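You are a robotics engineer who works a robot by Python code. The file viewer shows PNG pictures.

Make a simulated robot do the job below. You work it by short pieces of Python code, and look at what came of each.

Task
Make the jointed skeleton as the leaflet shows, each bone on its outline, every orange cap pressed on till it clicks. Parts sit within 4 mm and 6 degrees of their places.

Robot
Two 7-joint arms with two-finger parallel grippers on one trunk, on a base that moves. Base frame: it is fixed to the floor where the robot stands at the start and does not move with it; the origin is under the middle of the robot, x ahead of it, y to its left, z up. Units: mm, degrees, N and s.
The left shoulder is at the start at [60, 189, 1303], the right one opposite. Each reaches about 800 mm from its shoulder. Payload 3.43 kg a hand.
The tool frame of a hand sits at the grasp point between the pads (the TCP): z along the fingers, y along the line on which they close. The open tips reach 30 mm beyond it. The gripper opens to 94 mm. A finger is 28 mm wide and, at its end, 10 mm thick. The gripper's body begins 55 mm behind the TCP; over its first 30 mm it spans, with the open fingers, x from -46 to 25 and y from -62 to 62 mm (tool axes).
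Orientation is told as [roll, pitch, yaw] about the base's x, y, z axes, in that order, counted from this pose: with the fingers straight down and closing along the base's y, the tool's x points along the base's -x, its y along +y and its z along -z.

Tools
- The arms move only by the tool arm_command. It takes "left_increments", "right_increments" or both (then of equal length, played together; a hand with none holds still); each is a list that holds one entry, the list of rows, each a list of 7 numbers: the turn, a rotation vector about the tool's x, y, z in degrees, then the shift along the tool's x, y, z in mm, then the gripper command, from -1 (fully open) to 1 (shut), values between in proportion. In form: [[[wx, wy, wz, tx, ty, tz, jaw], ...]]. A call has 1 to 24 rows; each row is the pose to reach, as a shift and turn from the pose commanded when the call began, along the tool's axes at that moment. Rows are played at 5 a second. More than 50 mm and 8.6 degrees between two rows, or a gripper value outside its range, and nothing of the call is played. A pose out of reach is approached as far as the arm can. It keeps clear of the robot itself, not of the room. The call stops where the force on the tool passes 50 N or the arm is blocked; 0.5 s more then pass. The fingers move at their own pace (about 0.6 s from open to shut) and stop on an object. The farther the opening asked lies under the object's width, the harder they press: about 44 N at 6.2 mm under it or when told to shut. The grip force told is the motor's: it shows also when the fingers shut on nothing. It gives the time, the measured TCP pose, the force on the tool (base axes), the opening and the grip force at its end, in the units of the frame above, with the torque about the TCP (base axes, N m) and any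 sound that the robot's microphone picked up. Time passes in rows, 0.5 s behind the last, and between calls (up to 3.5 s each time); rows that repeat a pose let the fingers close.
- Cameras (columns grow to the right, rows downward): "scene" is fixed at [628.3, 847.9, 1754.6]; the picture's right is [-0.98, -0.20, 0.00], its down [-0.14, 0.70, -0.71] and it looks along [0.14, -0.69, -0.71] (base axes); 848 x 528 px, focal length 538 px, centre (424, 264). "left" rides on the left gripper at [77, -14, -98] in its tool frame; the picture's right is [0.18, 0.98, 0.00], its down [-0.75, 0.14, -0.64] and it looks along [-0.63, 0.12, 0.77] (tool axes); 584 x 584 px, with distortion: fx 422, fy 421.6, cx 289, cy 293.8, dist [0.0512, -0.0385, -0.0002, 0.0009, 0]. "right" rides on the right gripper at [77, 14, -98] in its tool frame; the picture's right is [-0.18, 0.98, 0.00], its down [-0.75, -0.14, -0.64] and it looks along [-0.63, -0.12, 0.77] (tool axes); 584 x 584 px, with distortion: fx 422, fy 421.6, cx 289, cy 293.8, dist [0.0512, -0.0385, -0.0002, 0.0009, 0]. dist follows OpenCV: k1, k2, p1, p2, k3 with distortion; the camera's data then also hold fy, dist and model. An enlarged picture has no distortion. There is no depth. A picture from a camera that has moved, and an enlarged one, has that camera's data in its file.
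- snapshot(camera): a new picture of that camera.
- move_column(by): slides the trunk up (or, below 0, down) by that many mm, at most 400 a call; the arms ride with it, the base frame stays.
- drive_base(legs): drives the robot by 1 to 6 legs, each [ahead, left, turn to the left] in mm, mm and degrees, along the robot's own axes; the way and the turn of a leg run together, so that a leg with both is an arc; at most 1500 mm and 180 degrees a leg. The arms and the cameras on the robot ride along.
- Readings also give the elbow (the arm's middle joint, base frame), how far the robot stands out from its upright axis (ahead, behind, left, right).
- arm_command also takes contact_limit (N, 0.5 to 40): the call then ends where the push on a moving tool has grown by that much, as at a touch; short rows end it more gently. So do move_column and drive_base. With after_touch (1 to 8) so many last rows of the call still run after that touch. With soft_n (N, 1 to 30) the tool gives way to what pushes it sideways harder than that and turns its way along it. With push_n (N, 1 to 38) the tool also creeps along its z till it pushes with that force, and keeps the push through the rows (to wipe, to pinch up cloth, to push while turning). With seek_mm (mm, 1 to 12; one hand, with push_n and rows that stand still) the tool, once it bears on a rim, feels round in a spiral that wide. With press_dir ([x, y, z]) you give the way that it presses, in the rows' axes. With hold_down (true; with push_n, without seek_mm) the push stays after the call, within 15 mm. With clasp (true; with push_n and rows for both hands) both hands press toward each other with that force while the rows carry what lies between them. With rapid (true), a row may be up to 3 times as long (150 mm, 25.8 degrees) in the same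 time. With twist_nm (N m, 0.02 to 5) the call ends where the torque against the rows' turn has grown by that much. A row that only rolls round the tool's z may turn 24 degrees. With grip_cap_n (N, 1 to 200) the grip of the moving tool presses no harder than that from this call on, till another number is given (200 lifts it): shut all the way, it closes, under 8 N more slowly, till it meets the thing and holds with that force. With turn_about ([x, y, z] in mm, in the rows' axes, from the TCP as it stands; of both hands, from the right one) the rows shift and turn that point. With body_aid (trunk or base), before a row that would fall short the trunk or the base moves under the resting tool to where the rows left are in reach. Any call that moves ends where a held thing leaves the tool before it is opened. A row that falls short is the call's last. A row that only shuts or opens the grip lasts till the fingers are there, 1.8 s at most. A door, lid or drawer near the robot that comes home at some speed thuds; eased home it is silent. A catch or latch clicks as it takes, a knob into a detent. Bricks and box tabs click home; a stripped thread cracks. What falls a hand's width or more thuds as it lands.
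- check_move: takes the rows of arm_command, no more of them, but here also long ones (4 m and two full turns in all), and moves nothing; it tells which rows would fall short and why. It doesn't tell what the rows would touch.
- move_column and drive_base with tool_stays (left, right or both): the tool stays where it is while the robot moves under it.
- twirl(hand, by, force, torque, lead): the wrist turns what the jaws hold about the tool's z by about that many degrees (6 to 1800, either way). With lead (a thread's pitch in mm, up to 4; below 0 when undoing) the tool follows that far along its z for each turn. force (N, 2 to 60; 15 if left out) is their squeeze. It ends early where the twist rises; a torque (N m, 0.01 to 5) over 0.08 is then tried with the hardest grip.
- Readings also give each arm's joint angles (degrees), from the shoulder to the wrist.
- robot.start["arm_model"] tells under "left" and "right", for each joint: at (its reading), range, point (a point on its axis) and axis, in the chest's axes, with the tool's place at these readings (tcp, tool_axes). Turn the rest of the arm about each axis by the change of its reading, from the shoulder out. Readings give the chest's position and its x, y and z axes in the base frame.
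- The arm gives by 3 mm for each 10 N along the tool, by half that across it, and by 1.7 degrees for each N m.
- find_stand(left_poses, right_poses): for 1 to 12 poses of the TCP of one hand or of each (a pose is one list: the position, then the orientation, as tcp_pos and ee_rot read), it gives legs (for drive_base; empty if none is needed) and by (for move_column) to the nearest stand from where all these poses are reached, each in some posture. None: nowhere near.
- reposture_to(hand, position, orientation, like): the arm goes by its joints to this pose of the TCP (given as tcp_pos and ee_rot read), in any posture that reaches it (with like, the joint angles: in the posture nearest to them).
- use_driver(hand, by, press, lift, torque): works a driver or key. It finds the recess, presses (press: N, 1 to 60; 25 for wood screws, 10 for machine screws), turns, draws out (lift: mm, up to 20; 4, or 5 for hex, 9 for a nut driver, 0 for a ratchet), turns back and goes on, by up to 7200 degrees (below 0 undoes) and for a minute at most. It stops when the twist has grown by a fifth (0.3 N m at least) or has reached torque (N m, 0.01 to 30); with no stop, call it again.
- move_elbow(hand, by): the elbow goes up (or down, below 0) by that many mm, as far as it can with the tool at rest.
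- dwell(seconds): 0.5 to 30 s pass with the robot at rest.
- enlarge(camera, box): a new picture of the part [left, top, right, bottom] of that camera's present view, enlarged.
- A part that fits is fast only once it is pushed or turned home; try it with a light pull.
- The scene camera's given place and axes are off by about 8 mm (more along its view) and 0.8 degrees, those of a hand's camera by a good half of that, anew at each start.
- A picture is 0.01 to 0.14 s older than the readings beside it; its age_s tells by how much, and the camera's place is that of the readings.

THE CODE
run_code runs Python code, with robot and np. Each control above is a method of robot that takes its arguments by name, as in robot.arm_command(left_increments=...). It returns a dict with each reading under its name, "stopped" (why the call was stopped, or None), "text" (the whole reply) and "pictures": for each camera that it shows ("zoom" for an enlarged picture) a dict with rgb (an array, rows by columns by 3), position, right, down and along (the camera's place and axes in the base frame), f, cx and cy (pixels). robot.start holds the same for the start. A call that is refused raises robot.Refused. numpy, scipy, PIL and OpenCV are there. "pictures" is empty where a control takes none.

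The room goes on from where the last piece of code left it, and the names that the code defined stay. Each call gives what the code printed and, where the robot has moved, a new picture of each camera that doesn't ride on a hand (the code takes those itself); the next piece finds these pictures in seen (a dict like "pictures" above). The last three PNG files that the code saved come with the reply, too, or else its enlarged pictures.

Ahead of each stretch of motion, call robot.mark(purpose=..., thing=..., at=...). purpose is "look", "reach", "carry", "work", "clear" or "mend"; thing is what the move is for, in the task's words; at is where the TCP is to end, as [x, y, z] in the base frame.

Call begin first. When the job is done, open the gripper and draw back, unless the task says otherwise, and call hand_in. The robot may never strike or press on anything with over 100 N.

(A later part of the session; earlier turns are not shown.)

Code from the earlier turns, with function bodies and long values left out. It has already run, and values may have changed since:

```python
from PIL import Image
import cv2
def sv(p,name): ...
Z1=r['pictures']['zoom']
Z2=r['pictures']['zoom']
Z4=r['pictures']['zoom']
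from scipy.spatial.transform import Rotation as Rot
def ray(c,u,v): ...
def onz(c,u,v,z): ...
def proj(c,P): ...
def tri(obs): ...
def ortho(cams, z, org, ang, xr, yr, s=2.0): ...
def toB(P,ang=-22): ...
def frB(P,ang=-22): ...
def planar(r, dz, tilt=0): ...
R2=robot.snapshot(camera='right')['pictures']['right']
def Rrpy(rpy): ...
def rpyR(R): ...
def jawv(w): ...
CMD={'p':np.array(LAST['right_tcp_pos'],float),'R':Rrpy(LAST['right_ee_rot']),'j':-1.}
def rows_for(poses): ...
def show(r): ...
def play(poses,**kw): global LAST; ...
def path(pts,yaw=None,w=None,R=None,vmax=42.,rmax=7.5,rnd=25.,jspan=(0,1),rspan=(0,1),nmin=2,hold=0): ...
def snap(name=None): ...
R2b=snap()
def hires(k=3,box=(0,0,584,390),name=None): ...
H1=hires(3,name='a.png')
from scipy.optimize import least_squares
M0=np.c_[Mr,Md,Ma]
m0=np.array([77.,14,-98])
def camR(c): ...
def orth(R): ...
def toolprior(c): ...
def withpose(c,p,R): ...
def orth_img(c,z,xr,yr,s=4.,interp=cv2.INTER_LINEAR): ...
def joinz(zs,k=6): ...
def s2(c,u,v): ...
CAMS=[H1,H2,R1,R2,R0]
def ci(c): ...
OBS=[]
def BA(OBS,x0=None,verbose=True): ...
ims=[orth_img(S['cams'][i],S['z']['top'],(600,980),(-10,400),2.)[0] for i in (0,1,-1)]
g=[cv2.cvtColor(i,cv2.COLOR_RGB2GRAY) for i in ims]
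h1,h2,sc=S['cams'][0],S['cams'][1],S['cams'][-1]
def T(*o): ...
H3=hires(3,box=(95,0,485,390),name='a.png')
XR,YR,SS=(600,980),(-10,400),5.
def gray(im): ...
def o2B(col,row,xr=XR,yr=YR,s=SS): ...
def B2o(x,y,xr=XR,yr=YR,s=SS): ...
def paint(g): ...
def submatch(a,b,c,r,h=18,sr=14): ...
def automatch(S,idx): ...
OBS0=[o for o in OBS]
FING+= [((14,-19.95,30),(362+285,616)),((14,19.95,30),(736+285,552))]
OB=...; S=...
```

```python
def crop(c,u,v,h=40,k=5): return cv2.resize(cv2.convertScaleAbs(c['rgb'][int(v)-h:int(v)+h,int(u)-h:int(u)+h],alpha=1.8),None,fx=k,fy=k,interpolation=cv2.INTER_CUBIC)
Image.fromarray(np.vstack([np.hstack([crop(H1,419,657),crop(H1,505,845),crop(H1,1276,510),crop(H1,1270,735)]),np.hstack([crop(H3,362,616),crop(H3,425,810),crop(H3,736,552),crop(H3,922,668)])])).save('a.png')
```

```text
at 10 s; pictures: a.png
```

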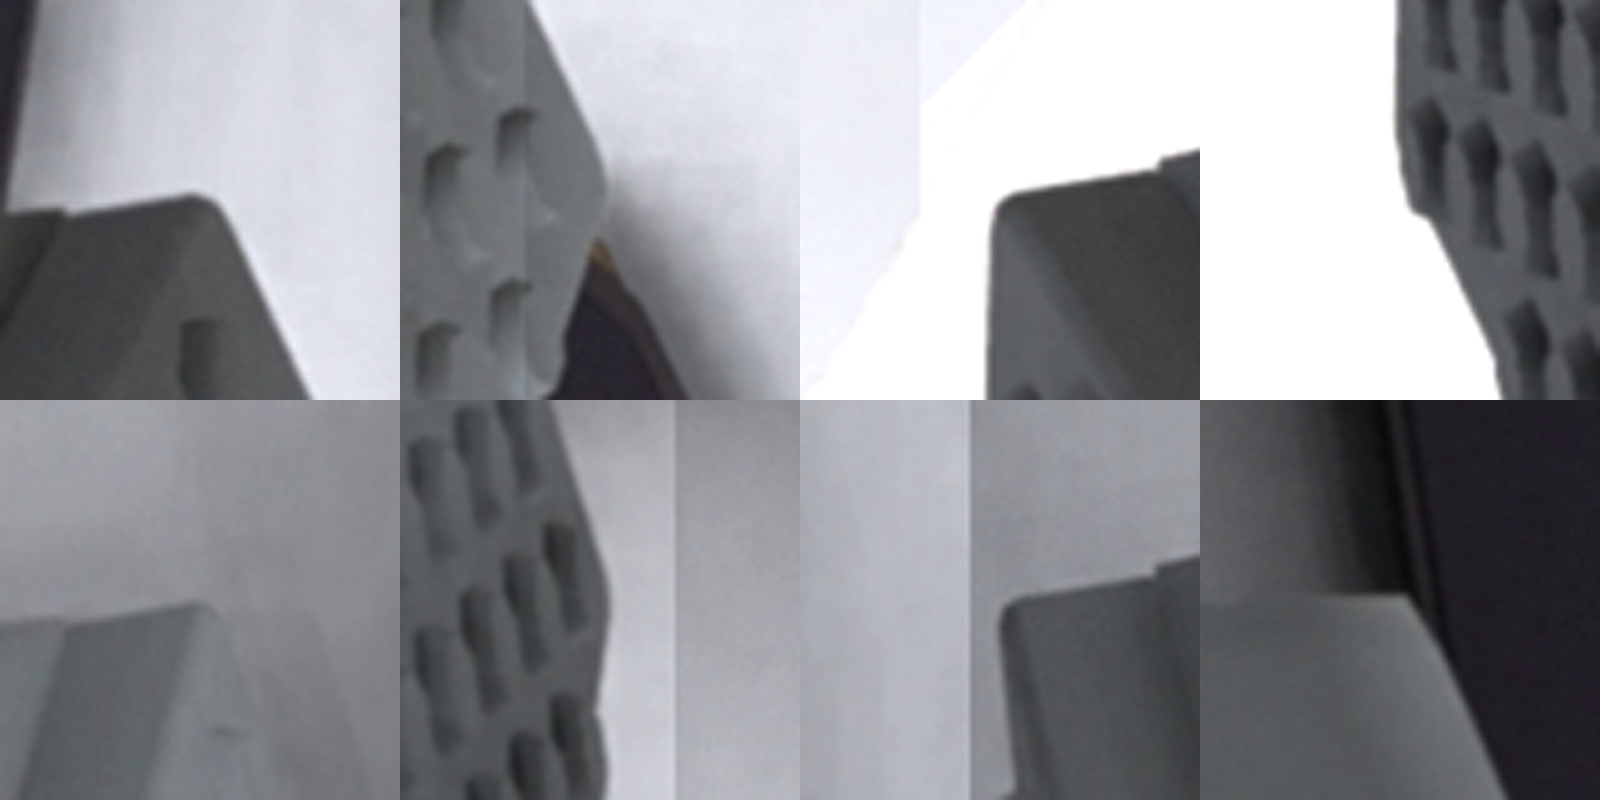

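```python
FO=[(1,-1,94.1,421.6,655),(-1,-1,94.1,507.4,841),(1,1,94.1,1274.6,509.4),(-1,1,94.1,1269,728),(1,-1,40,364.6+285,615.6),(-1,-1,40,427.4+285,808),(1,1,40,735.6+285,552.4)]
def fres(x):
    c=withpose(H1,m0+x[:3],Rot.from_rotvec(np.radians(x[5:8])).as_matrix()@M0)
    return np.r_[np.concatenate([proj(c,np.array([sx*x[3],sy*(w/2+x[4]),30]))[0]-(u,v) for sx,sy,w,u,v in FO]),(x[5:8]-S['x'][3:6])/[.05,.06,.12]]
s=least_squares(fres,np.r_[0,0,0,14,0,0,0,0.]);print(s.x,s.fun,np.sqrt(np.diag(np.linalg.inv(s.jac.T@s.jac))))
FING=[((sx*s.x[3],sy*(w/2+s.x[4]),30),(u,v)) for sx,sy,w,u,v in FO]
S=BA(OBS0[10:]+OB,S['x'])
h3=S['cams'][5];zt=S['z']['top']
def grid(im,xr,yr,s,step=10):
    im=im.copy()
    for x in range(int(np.ceil(xr[0]/step))*step,int(xr[1]),step):
        r=int(round((xr[1]-x)*s));cv2.line(im,(0,r),(12,r),(255,255,0),1);cv2.putText(im,str(x),(14,r+4),0,.4,(255,255,0),1)
    for y in range(int(np.ceil(yr[0]/step))*step,int(yr[1]),step):
        c=int(round((yr[1]-y)*s));cv2.line(im,(c,0),(c,12),(255,255,0),1);cv2.putText(im,str(y),(c-12,24),0,.4,(255,255,0),1)
    return im
xr,yr=(715,845),(145,195)
Image.fromarray(np.hstack([grid(orth_img(c,zt,xr,yr,8)[0],xr,yr,8) for c in (h3,S['cams'][1],S['cams'][-1])])).save('a.png')
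Rt=camR(h3)@S['M'].T;print('tool',toB(h3['position']-Rt@S['m']),rpyR(Rt))
```

```text
[-0.79 -0.09 -0.44 13.77  0.83 -0.54  0.25 -0.46] [-0.08 -1.01 -0.35  0.18  0.03  0.54 -0.47 -1.95  0.56 -0.22 -0.07  2.14  0.29  0.38  0.33 -0.05 -0.08] [0.29 0.17 0.44 0.07 0.13 0.05 0.06 0.06]
mount [-0.75 -0.21 -0.42 -0.58  0.23 -0.48] sd [0.29 0.25 0.42 0.05 0.06 0.11] 
scene [-0.68  3.55  1.02  0.05 -0.41 -0.75] 
poses
 [[ 0.24 -0.22 -0.65 -0.    0.    0.  ]
 [-0.75  0.06  0.09  0.04  0.01  0.01]
 [ 0.27  0.03  0.23 -0.   -0.01  0.  ]
 [ 0.01  0.14  0.25  0.01  0.   -0.04]
 [ 0.16 -0.13  0.16 -0.01 -0.01  0.  ]
 [ 0.06  0.09 -0.08 -0.01  0.01  0.03]] 
z {'top': np.float64(874.55)} [1.02]
n 128 med err [(0, 99, 0.23), (1, 87, 0.19), (2, 7, 0.46), (3, 47, 0.65), (4, 2, 0.69), (5, 17, 0.34), (6, 125, 0.26)]
fingers [[-0.0, -1.0], [-0.3, 0.2], [0.2, 0.5], [-0.4, -2.0], [0.7, -0.2], [0.0, 2.1], [0.5, 0.4]]
tool [774.54 168.28 926.95] [ -0.05   0.43 -25.63]
at 10 s; pictures: a.png
```

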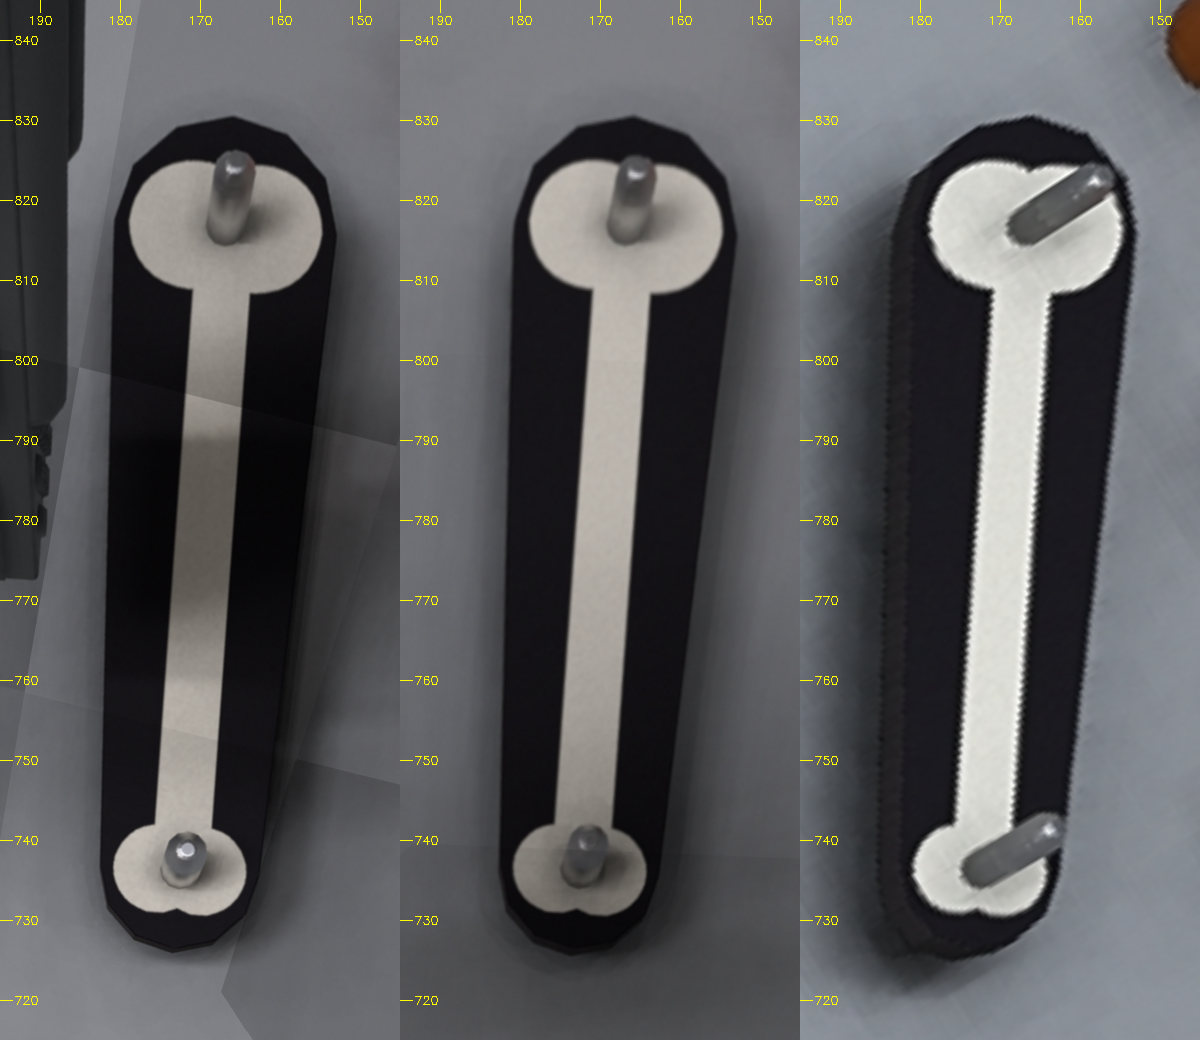

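```python
from scipy.ndimage import map_coordinates, gaussian_filter1d
MM,mm=S['M'].copy(),S['m'].copy();ZT=S['z']['top']
RB=Rot.from_euler('z',-22,degrees=True).as_matrix()   # bench -> base
def camof(c,p,R): return withpose(c,p+R@mm,R@MM)
def toolof(c):
    R=camR(c)@MM.T;return np.array(c['position'])-R@mm,R
def edges_from(c,z,xr,yr,s=8.,keep=None,thr=60,step=5):
    """edge points of white paint on black, from the flattened picture -> (N,3) base points, normals toward white"""
    im,ok=orth_img(c,z,xr,yr,s,cv2.INTER_CUBIC);g=cv2.GaussianBlur(gray(im),(0,0),1.2);k=int(3*s)|1
    hi=cv2.dilate(g,np.ones((k,k)));lo=cv2.erode(g,np.ones((k,k)))
    b=((g>(hi+lo)/2)&(hi-lo>thr)).astype(np.uint8)
    cs,_=cv2.findContours(b,cv2.RETR_LIST,cv2.CHAIN_APPROX_NONE);gy,gx=np.gradient(cv2.GaussianBlur(g,(0,0),1.))
    q=np.concatenate([k_[::step,0] for k_ in cs if len(k_)>20]).astype(float)
    n=np.c_[map_coordinates(gx,q[:,::-1].T,order=1),map_coordinates(gy,q[:,::-1].T,order=1)];mag=np.linalg.norm(n,axis=1);n/=mag[:,None]+1e-9
    t=np.arange(-1.0*s,1.0*s+.01,.25);Q=q[:,None]+t[None,:,None]*n[:,None];pr=map_coordinates(g,[Q[...,1],Q[...,0]],order=1)
    rb=im[...,0].astype(np.float32)-im[...,2];warm=map_coordinates(rb,[Q[:,-5,1],Q[:,-5,0]],order=1)
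    d=np.gradient(pr,axis=1);w=np.clip(d-.4*d.max(1,keepdims=True),0,None);off=(w*t).sum(1)/(w.sum(1)+1e-9)
    q=q+off[:,None]*n;dk,br=pr[:,4],pr[:,-5]
    good=(br-dk>thr)&(dk<.33*br)&(np.abs(off)<3)&(warm>-1)&(warm<30)&ok[q[:,1].astype(int).clip(0,ok.shape[0]-1),q[:,0].astype(int).clip(0,ok.shape[1]-1)]
    xy=np.c_[xr[1]-q[:,1]/s,yr[1]-q[:,0]/s];N=np.c_[-n[:,1],-n[:,0],0*mag]
    if keep is not None: good&=keep(xy)
    return np.c_[xy,np.full(len(xy),z)][good]@RB.T,N[good]@RB.T
def findedges(c,P,N,rng,ridge=None,thr=25):
    if '_g' not in c: c['_g']=cv2.GaussianBlur(gray(c['rgb']),(0,0),.8)
    uv=proj(c,P);Tg=np.cross(N,[0,0,1.]);tv=proj(c,P+.2*Tg)-uv;nv=proj(c,P+.2*N)-uv
    n=np.c_[tv[:,1],-tv[:,0]];n/=np.linalg.norm(n,axis=1)[:,None];sc=(n*nv).sum(1);n*=np.sign(sc)[:,None];sc=np.abs(sc)/.2
    t=np.linspace(-rng-.6,rng+.6,int((rng+.6)*2/.05)+1);Q=uv[:,None]+(t[None,:]*sc[:,None])[...,None]*n[:,None]
    pr=map_coordinates(c['_g'],[Q[...,1],Q[...,0]],order=1,mode='nearest')
    d=gaussian_filter1d(pr,3,axis=1,order=1)*20
    if ridge is not None and ridge.any(): d[ridge]=-gaussian_filter1d(pr[ridge],6,axis=1,order=2)*120
    d[:,:10]=0;d[:,-10:]=0;i=(d*np.exp(-.5*(t/(rng*1.2))**2)).argmax(1);ar=np.arange(len(i));pk=d[ar,i]
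    w=np.clip(d-.5*pk[:,None],0,None)*(np.abs(np.arange(len(t))[None]-i[:,None])<=9);off=(w*t).sum(1)/(w.sum(1)+1e-9)
    h,wd=c['rgb'].shape[:2];ok=(pk>thr)&(uv[:,0]>20)&(uv[:,0]<wd-20)&(uv[:,1]>20)&(uv[:,1]<h-20)&(np.abs(off)<rng)
    return uv+(off*sc)[:,None]*n,n,sc,ok
def fitrigid(c,P,N,piv,sig,rngs=(3,1.5,.6,.4),ridge=None,thr=40,verbose=True,x0=None):
    """finds the rigid motion (about piv) of the points that lays them on the picture's edges"""
    x=np.zeros(7) if x0 is None else np.r_[x0,0.];sg=np.r_[sig,.15]
    st=np.ones(len(P)) if ridge is None else (~ridge)*1.
    def tr(x):
        R=Rot.from_rotvec(np.radians(x[3:6])).as_matrix();return (P-piv)@R.T+piv+x[:3],N@R.T,R
    for rng in rngs:
        Q,Nn,_=tr(x);tg,n,sc,ok=findedges(c,Q,Nn,rng,ridge,thr)
        if ok.sum()<20: print('  few edges',ok.sum());break
        def f(x):
            e=((proj(c,tr(x)[0][ok])-tg[ok])*n[ok]).sum(1)/sc[ok]+x[6]*st[ok];s0=max(.08,rng/6)
            return np.r_[np.sign(e)*s0*np.sqrt(np.log1p((e/s0)**2))/.25,x/sg]
        s=least_squares(f,x,x_scale=[1,1,1,.3,.3,.3,.1]);x=s.x
    e=((proj(c,tr(x)[0][ok])-tg[ok])*n[ok]).sum(1)/sc[ok]+x[6]*st[ok]
    if verbose: print('  fit',x,'inl',int((np.abs(e)<.15).sum()),'/',int(ok.sum()),'/',len(P),'med %.3f'%np.median(np.abs(e)))
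    R=tr(x)[2];return R,piv+x[:3]-R@piv,x,int((np.abs(e)<.15).sum())
def locate(c,P,N,ridge=None,sig=(2,2,2,.06,.06,.1),**kw):
    p,R=toolprior(c);c0=camof(c,p,R);Rm,t,x,_=fitrigid(c0,P,N,p+R@np.array([0,0,30.]),sig,ridge=ridge,**kw)
    p,R=Rm.T@(p-t),Rm.T@R;out=camof(c,p,R);out['_g']=c0['_g'];print('  tool',toB(p),rpyR(R));return out
def sync(c):
    CMD['p'],CMD['R']=toolof(c)
def near(xy,pts,r): return np.min([np.linalg.norm(xy-np.array(p),axis=1) for p in pts],axis=0)<r
def segd(xy,a,b):
    a,b=np.array(a,float),np.array(b,float);t=np.clip((xy-a)@(b-a)/((b-a)@(b-a)),0,1);return np.linalg.norm(xy-a-t[:,None]*(b-a),axis=1)
TH1=edges_from(h3,ZT,(715,845),(145,195),keep=lambda xy:(segd(xy,(816.8,166.9),(736.4,172.2))<12.8)&~near(xy,[(824,165.5),(740,172)],3.5))
def overlay(c,P,name=None,col=(255,0,0),im=None,r=1):
    im=c['rgb'].copy() if im is None else im
    for u,v in proj(c,P): cv2.circle(im,(int(round(u*8)),int(round(v*8))),r*8,col,-1,cv2.LINE_AA,3)
    if name: Image.fromarray(im).save(name)
    return im
print(len(TH1[0]));c=locate(H3,*TH1);overlay(c,TH1[0],'a.png')
sync(h3)
r=play(path([frB((770,170.0,ZT-3+30+12)),frB((770,170.0,ZT-3+30))],yaw=-25.77,w=36,vmax=14,rnd=6,hold=0))
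H4=hires(3,box=(195,20,390,385));h4=locate(H4,*TH1);overlay(h4,TH1[0],'b.png')
```

```text
345
  fit [-0.06 -0.07  0.08 -0.   -0.   -0.03  0.  ] inl 345 / 345 / 345 med 0.002
  tool [774.54 168.27 926.95] [ -0.04   0.43 -25.63]
t 10.8 stop None | tcpB [770.22 170.76 901.5 ] rot [0.2, -0.4, -25.6] | cmdB [770.   170.   901.55] [  0.     0.   -25.77] | F [0.1, -0.1, 0.1] M [-0.04, 0.01, 0.02] w 35.9 g 0.0
   > right joints allow a turn about the tool's z of: [310.0, -350.0]
  fit [-0.26 -0.05 -0.44  0.    0.    0.04  0.01] inl 345 / 345 / 345 med 0.004
  tool [770.5  170.74 901.81] [  0.13  -0.37 -25.63]
at 11 s; pictures: scene, a.png, b.png
```

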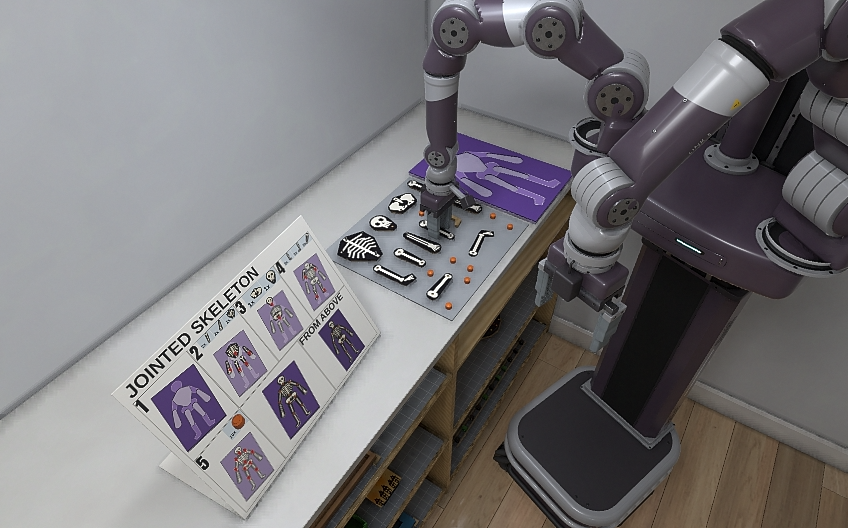

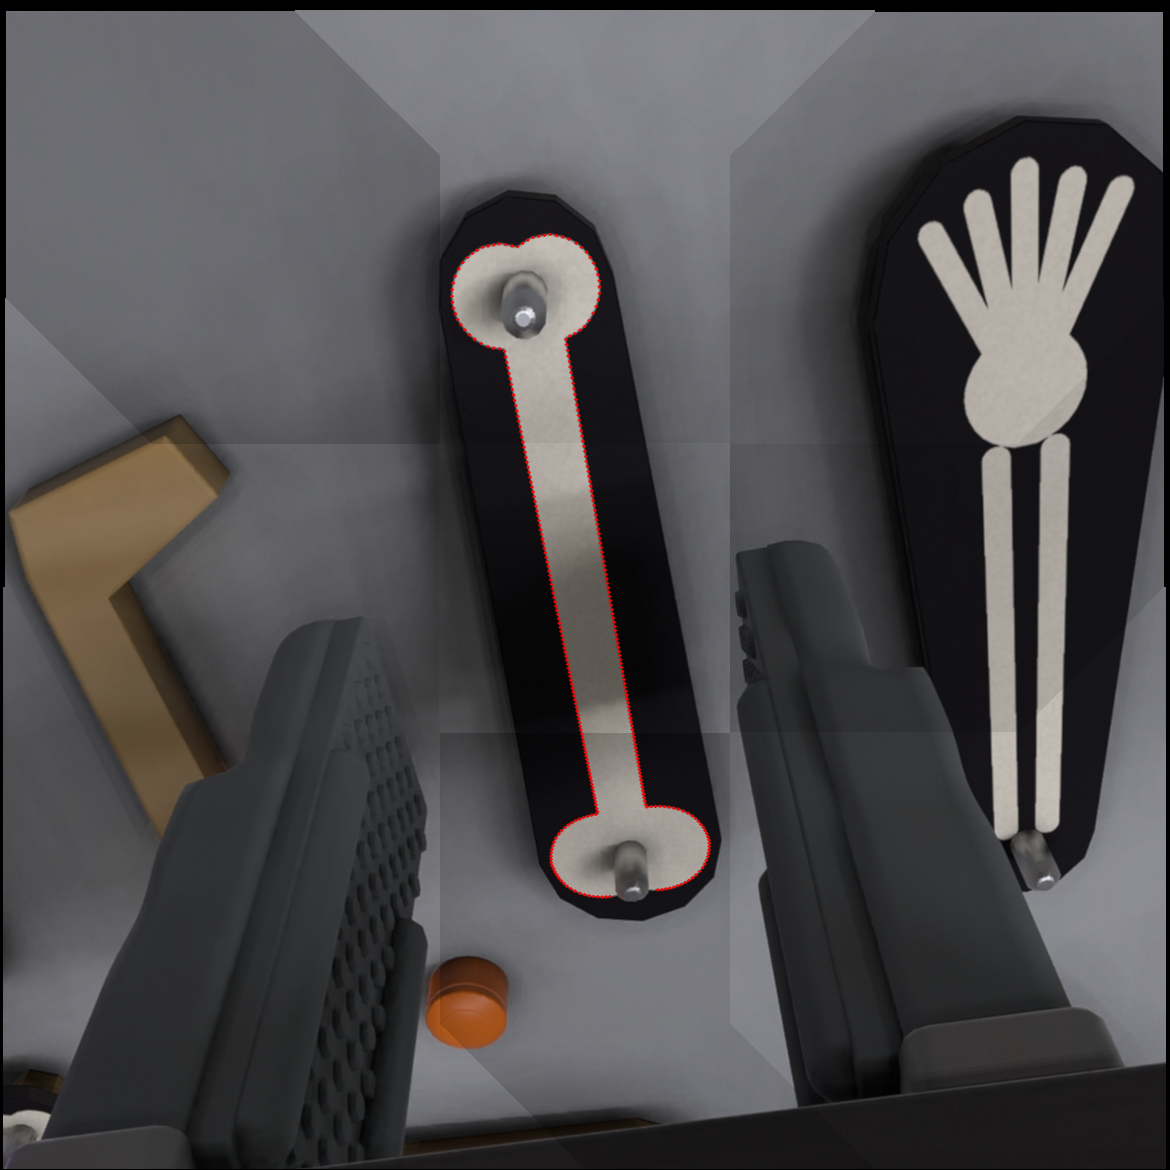

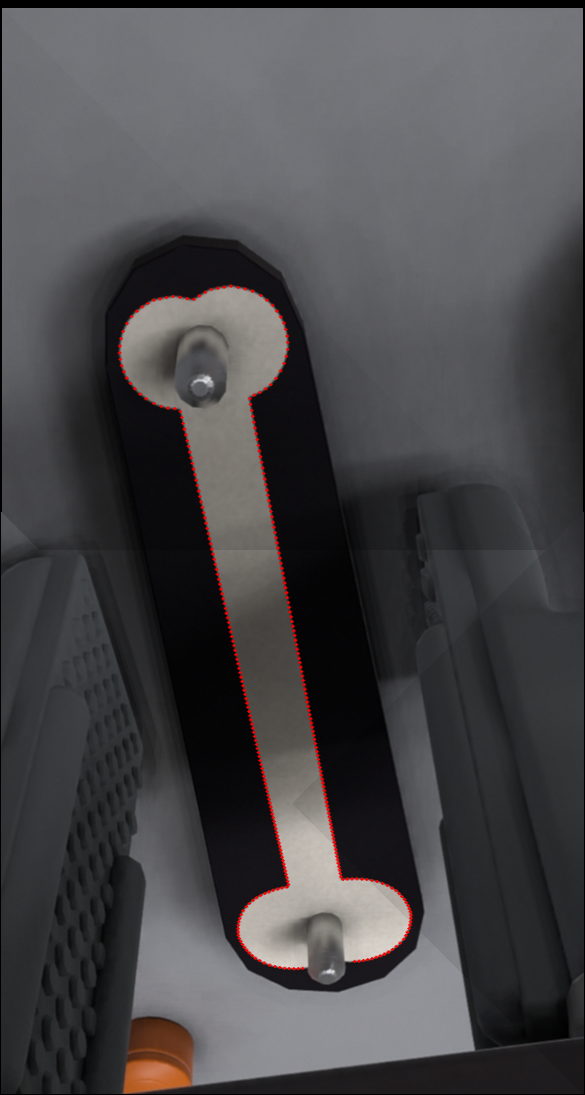

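```python
sync(h4)
def pose(x,y,z,yaw,w): return (frB((x,y,z)),Rrpy([0,0,yaw]),jawv(w))
robot.mark(purpose='reach',thing='first thigh bone',at=list(frB((770,170,ZT+27))))
r=play([pose(770,170,ZT+27,-25.77,32),pose(770,170,ZT+27,-25.77,0),pose(770,170,ZT+27,-25.77,0),pose(770,170,ZT+27,-25.77,0),pose(770,170,ZT+27,-25.77,0)],grip_cap_n=20)
H5=hires(3,box=(195,20,390,385));h5=locate(H5,*TH1);overlay(h5,TH1[0],'b.png')
SC=S['cams'][-1];print(toB(S['P'][0]),toB(S['P'][1]))
ZB=ZT-5
xr,yr=(575,985),(-255,15)
Image.fromarray(grid(orth_img(SC,ZB,xr,yr,4,cv2.INTER_CUBIC)[0],xr,yr,4,20)).save('a.png')
```

```text
t 12.4 stop None | tcpB [769.8  168.87 900.9 ] rot [0.0, -0.1, -25.6] | cmdB [770.   170.   901.55] [  0.     0.   -25.77] | F [-0.6, -0.1, 0.3] M [0.01, -0.01, 0.01] w 23.7 g 16.9
   > right joints allow a turn about the tool's z of: [310.0, -350.0]
  fit [-0.61 -0.36 -0.3  -0.   -0.01 -0.18  0.01] inl 316 / 316 / 345 med 0.010
  tool [770.33 169.98 901.27] [  0.04   0.02 -25.5 ]
[ 579.97 -242.01  869.67] [584.17   6.99 869.48]
at 12 s; pictures: scene, b.png, a.png
```

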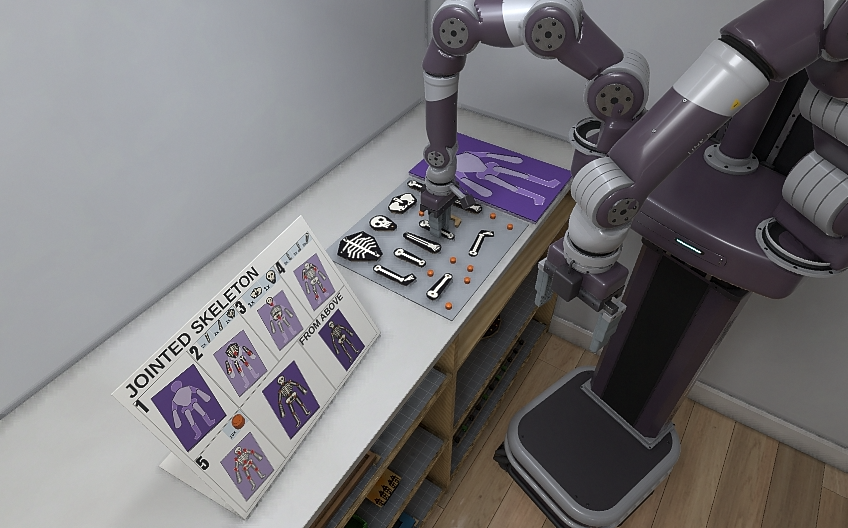

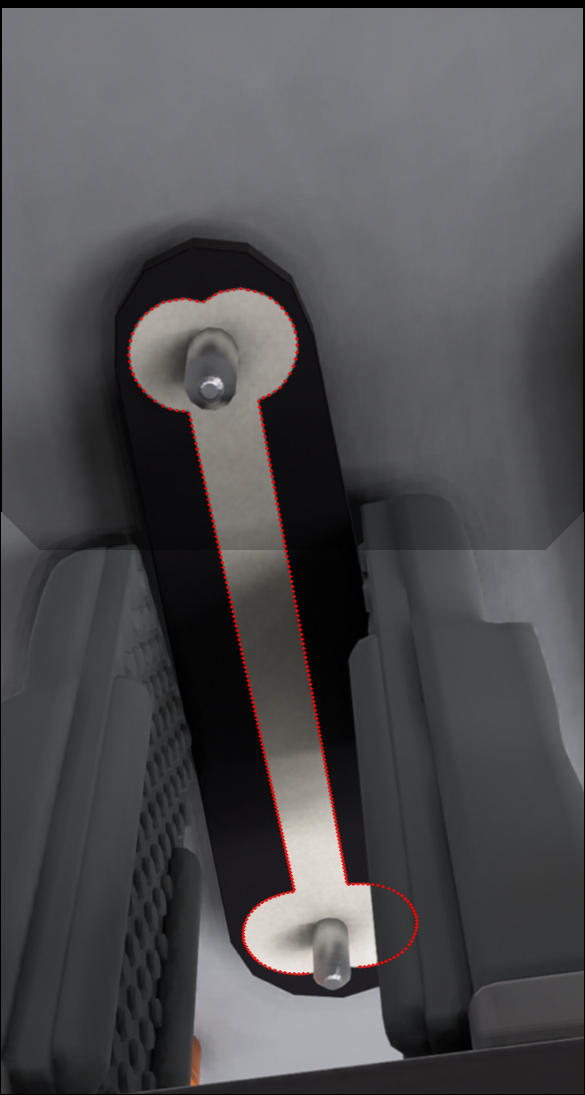

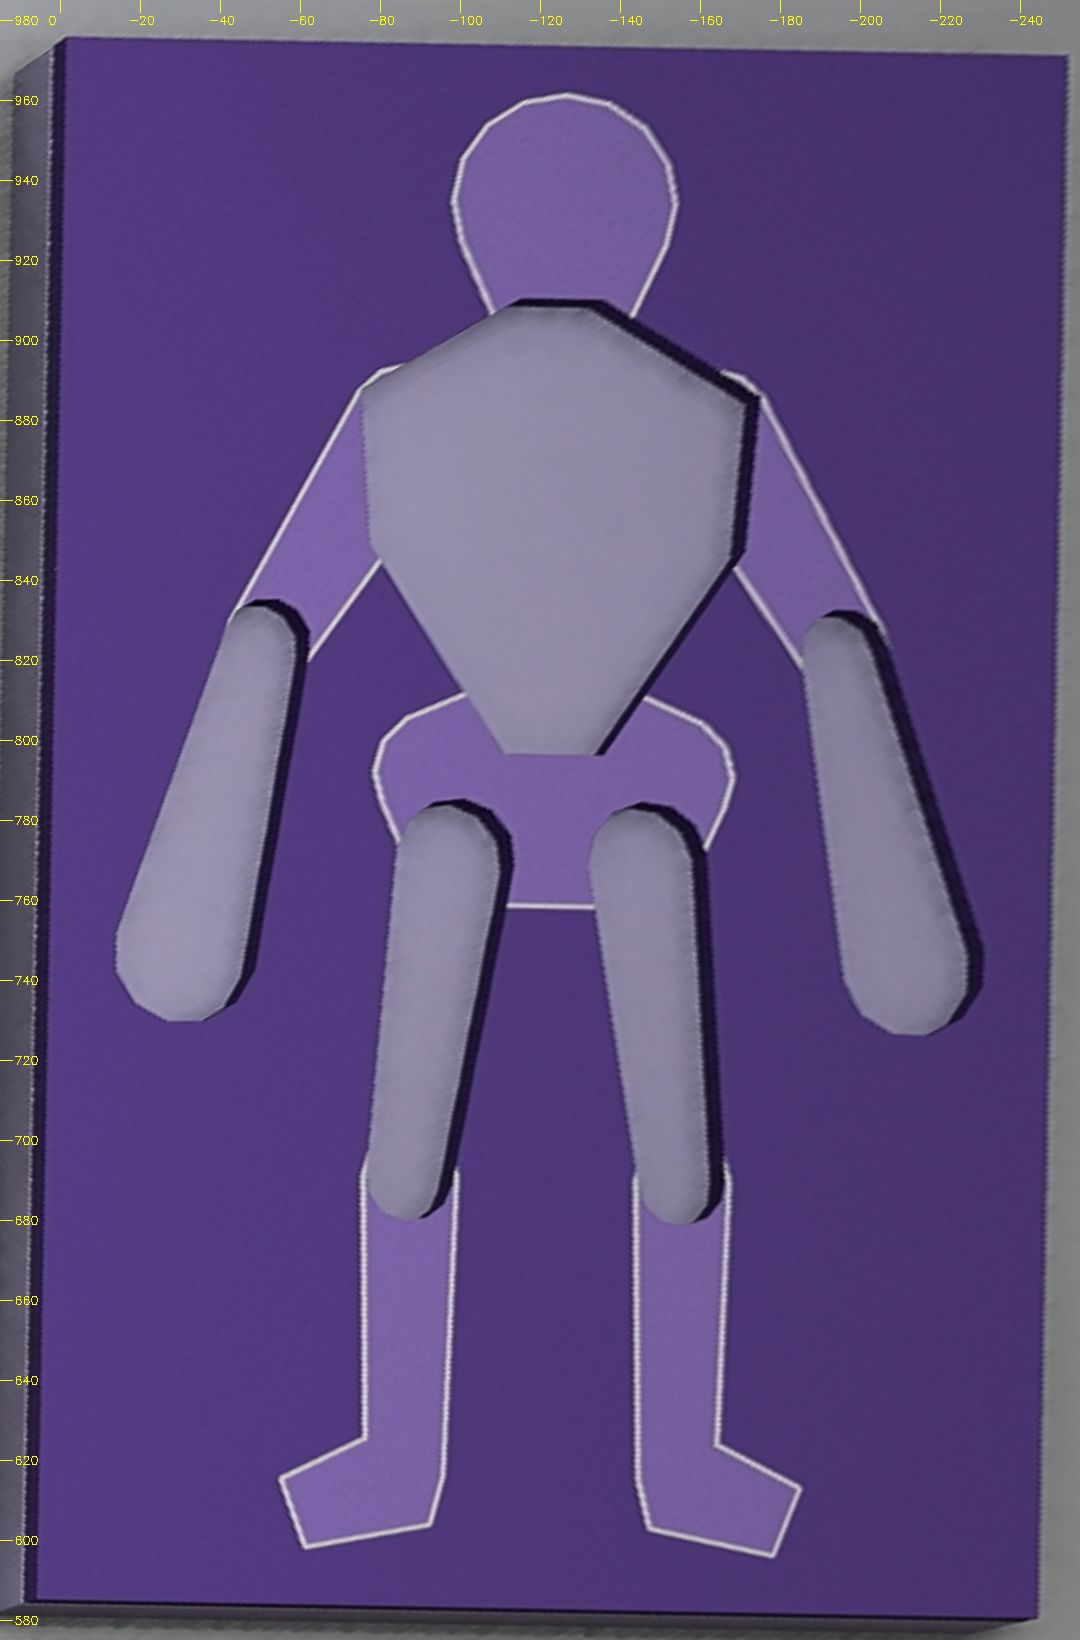

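```python
CMD['p'],CMD['R']=frB((770,170,ZT+27)),Rrpy([0,0,-25.77])
robot.mark(purpose='carry',thing='first thigh bone',at=list(frB((724,-92,ZB+30))))
r=play(path([frB((770,170,950)),frB((728,-60,950))],yaw=-29,rnd=35))
H6=hires(3,name='a.png')
```

```text
t 15.4 stop None | tcpB [726.97 -60.69 951.1 ] rot [0.0, 0.0, -29.0] | cmdB [728. -60. 950.] [  0.   0. -29.] | F [-0.4, -0.7, -0.6] M [0.01, -0.02, 0.01] w 23.7 g 16.7
   > right joints allow a turn about the tool's z of: [350.0, -310.0]
at 15 s; pictures: scene, a.png
```

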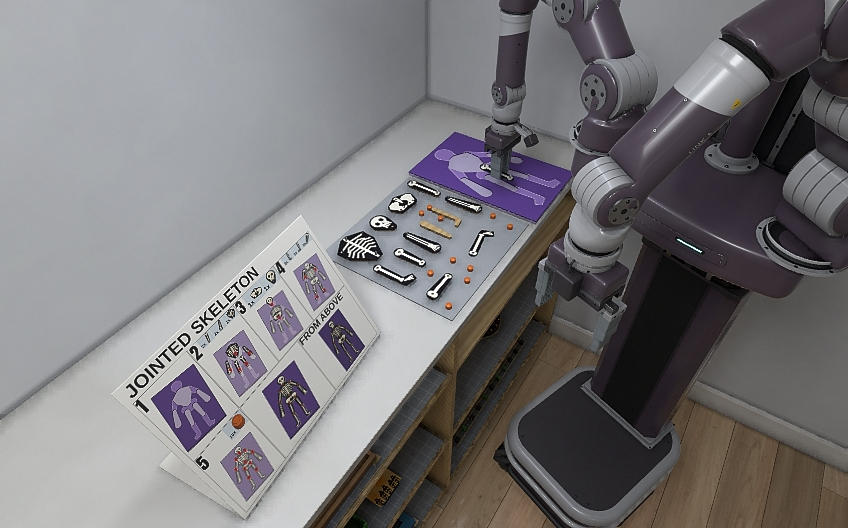

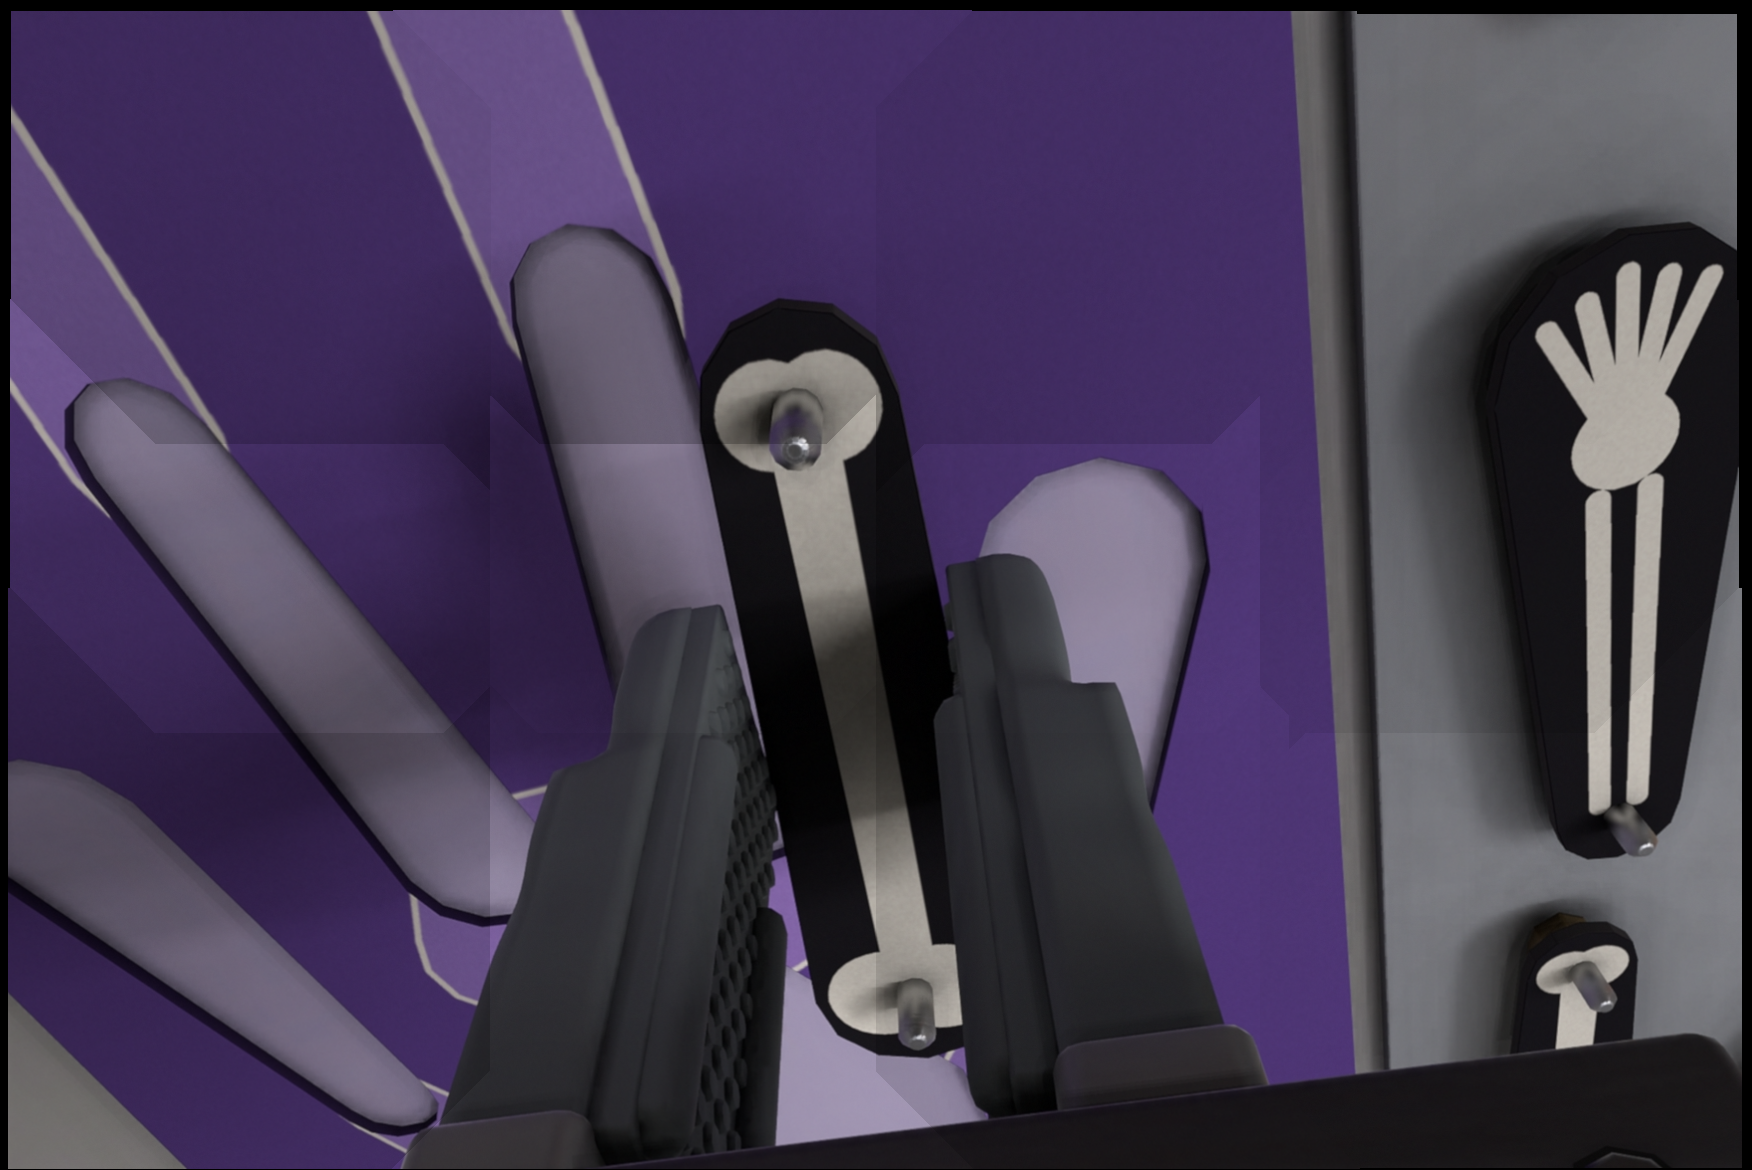

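```python
def px(l): return np.array([(985-r/4,15-c/4) for c,r in l])
WL=[px(l) for l in [[(492,314),(463,245),(453,201),(462,160),(487,126),(525,103),(567,95),(610,104),(647,127),(670,163),(677,203),(667,246),(632,316)],
[(405,364),(380,371),(361,389),(234,612)],[(308,660),(381,562)],[(722,372),(745,377),(761,395),(886,637)],[(802,668),(735,568)],
[(465,694),(408,718),(384,741),(374,773),(380,806),(398,840)],[(508,906),(594,907)],[(644,697),(703,723),(725,745),(733,778),(725,810),(706,848)],
[(363,1195),(365,1438),(281,1478),(305,1547),(431,1524),(443,1476),(456,1195)],[(636,1200),(639,1482),(649,1529),(773,1556),(800,1488),(717,1445),(729,1205)]]]
def hull2(a,ra,b,rb,n=12):
    a,b=np.array(a,float),np.array(b,float);t=np.arctan2(*(a-b)[::-1])+np.arange(n)*2*np.pi/n;u=np.c_[np.cos(t),np.sin(t)]
    p=np.r_[a+ra*u,b+rb*u];from scipy.spatial import ConvexHull;return p[ConvexHull(p).vertices]
def dense(poly,closed,step=1.,end=.8):
    P=[];N=[];I=[]
    for i in range(len(poly)-(0 if closed else 1)):
        a,b=poly[i],poly[(i+1)%len(poly)];L=np.linalg.norm(b-a);d=(b-a)/L
        for t in np.linspace(end,L-end,max(2,int(L/step))): P.append(a+t*d);N.append((d[1],-d[0]));I.append(i)
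    return np.array(P),np.array(N),np.array(I)   # for an anticlockwise outline N points outward
def to3(P,N,z): return np.c_[P,np.full(len(P),z)]@RB.T,np.c_[N,np.zeros(len(P))]@RB.T
def pocketN(c,P,N):
    v=P-c['position'];wv=3*(v*N).sum(1)/np.abs(v[:,2])   # width of the wall that shows
    return np.where((wv>.45)[:,None],N,-N),(wv>.6)|(wv<-.15)
def refine(c,poly,closed,z,ridge,rng=1.5,thr=12,pocket=False,minn=3):
    P,N,I=dense(poly,closed,.6);P3,N3=to3(P,N,z);use=np.ones(len(P),bool)
    if pocket: N3,use=pocketN(c,P3,N3)
    tg,n,sc,ok=findedges(c,P3,N3,rng,np.full(len(P),ridge),thr);ok&=use
    Q=np.array([toB(onz(c,u,v,z))[:2] for u,v in tg]);off=((Q-P)*N).sum(1);keep=np.zeros(len(P),bool)
    for i in np.unique(I):
        k=np.where((I==i)&ok)[0]
        if len(k)<minn: continue
        t=np.linspace(-1,1,(I==i).sum())[k-np.where(I==i)[0][0]]
        s=least_squares(lambda x:np.r_[x[0]+x[1]*t-off[k],x[1]*.2],[np.median(off[k]),0],loss='cauchy',f_scale=.12)
        o=s.x[0]+s.x[1]*t;g=np.abs(o-off[k])<.35;P[k]+=o[:,None]*N[k];keep[k[g]]=True
    return P[keep],N[keep]
POCK={'thR':hull2((769.7,-146.6),14.8,(689.6,-155.5),10.8),'thL':hull2((770.3,-98.8),14.8,(690.6,-87.4),10.8),
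'faL':hull2((824.5,-51.5),10.8,(747,-31.5),17.8),'faR':hull2((822,-196),10.8,(744,-213),17.8),'rib':px([(515,298),(604,299),(760,396),(747,550),(602,755),(506,753),(371,547),(361,395)])[::-1]}
def boardmap(z):
    sh=lambda p:np.array([toB(onz(SC,*proj(SC,frB([*q,ZT-5]))[0],z))[:2] for q in p])
    W=[refine(SC,sh(l),False,z,True) for l in WL]
    return (np.concatenate([w[0] for w in W]),np.concatenate([w[1] for w in W])),{k:refine(SC,sh(p),True,z,False,rng=1.8,pocket=True) for k,p in POCK.items()}
WM,PM=boardmap(ZB)
def boardpts(c,pockets=('thR','thL','faL','faR','rib'),hide=None):
    P,N=to3(*WM,ZB);rid=np.ones(len(P),bool)
    for k in pockets:
        p,n=to3(*PM[k],ZB);n,u=pocketN(c,p,n);P=np.r_[P,p[u]];N=np.r_[N,n[u]];rid=np.r_[rid,np.zeros(u.sum(),bool)]
    return P,N,rid
FA2=edges_from(SC,ZT,(715,835),(20,70),keep=lambda xy:xy[:,0]<812)
TH2=edges_from(SC,ZT,(838,960),(15,65),keep=lambda xy:(xy[:,0]<990))
print(len(FA2[0]),len(TH2[0]))
h6=locate(H6,np.r_[FA2[0],TH2[0]],np.r_[FA2[1],TH2[1]],sig=(.5,.5,.5,.04,.04,.06))
P,N,rid=boardpts(h6);h6b=locate(H6,P,N,rid,thr=12)
im=overlay(h6b,P);overlay(h6,FA2[0],'a.png',(0,255,0),im)
print(toB(np.array(frB((760,-120,ZB)))-SC['position']))
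```

```text
563 359
  fit [-0.53 -0.15  0.66  0.   -0.02 -0.01 -0.01] inl 628 / 663 / 922 med 0.060
  tool [727.23 -60.5  949.95] [ -0.01   0.03 -28.99]
  fit [-0.6   2.36  2.8  -0.05  0.06 -0.    0.08] inl 973 / 1166 / 3156 med 0.043
  tool [728.21 -62.84 947.81] [  0.07  -0.01 -29.  ]
[  497.04 -1144.56  -886.07]
at 15 s; pictures: a.png
```

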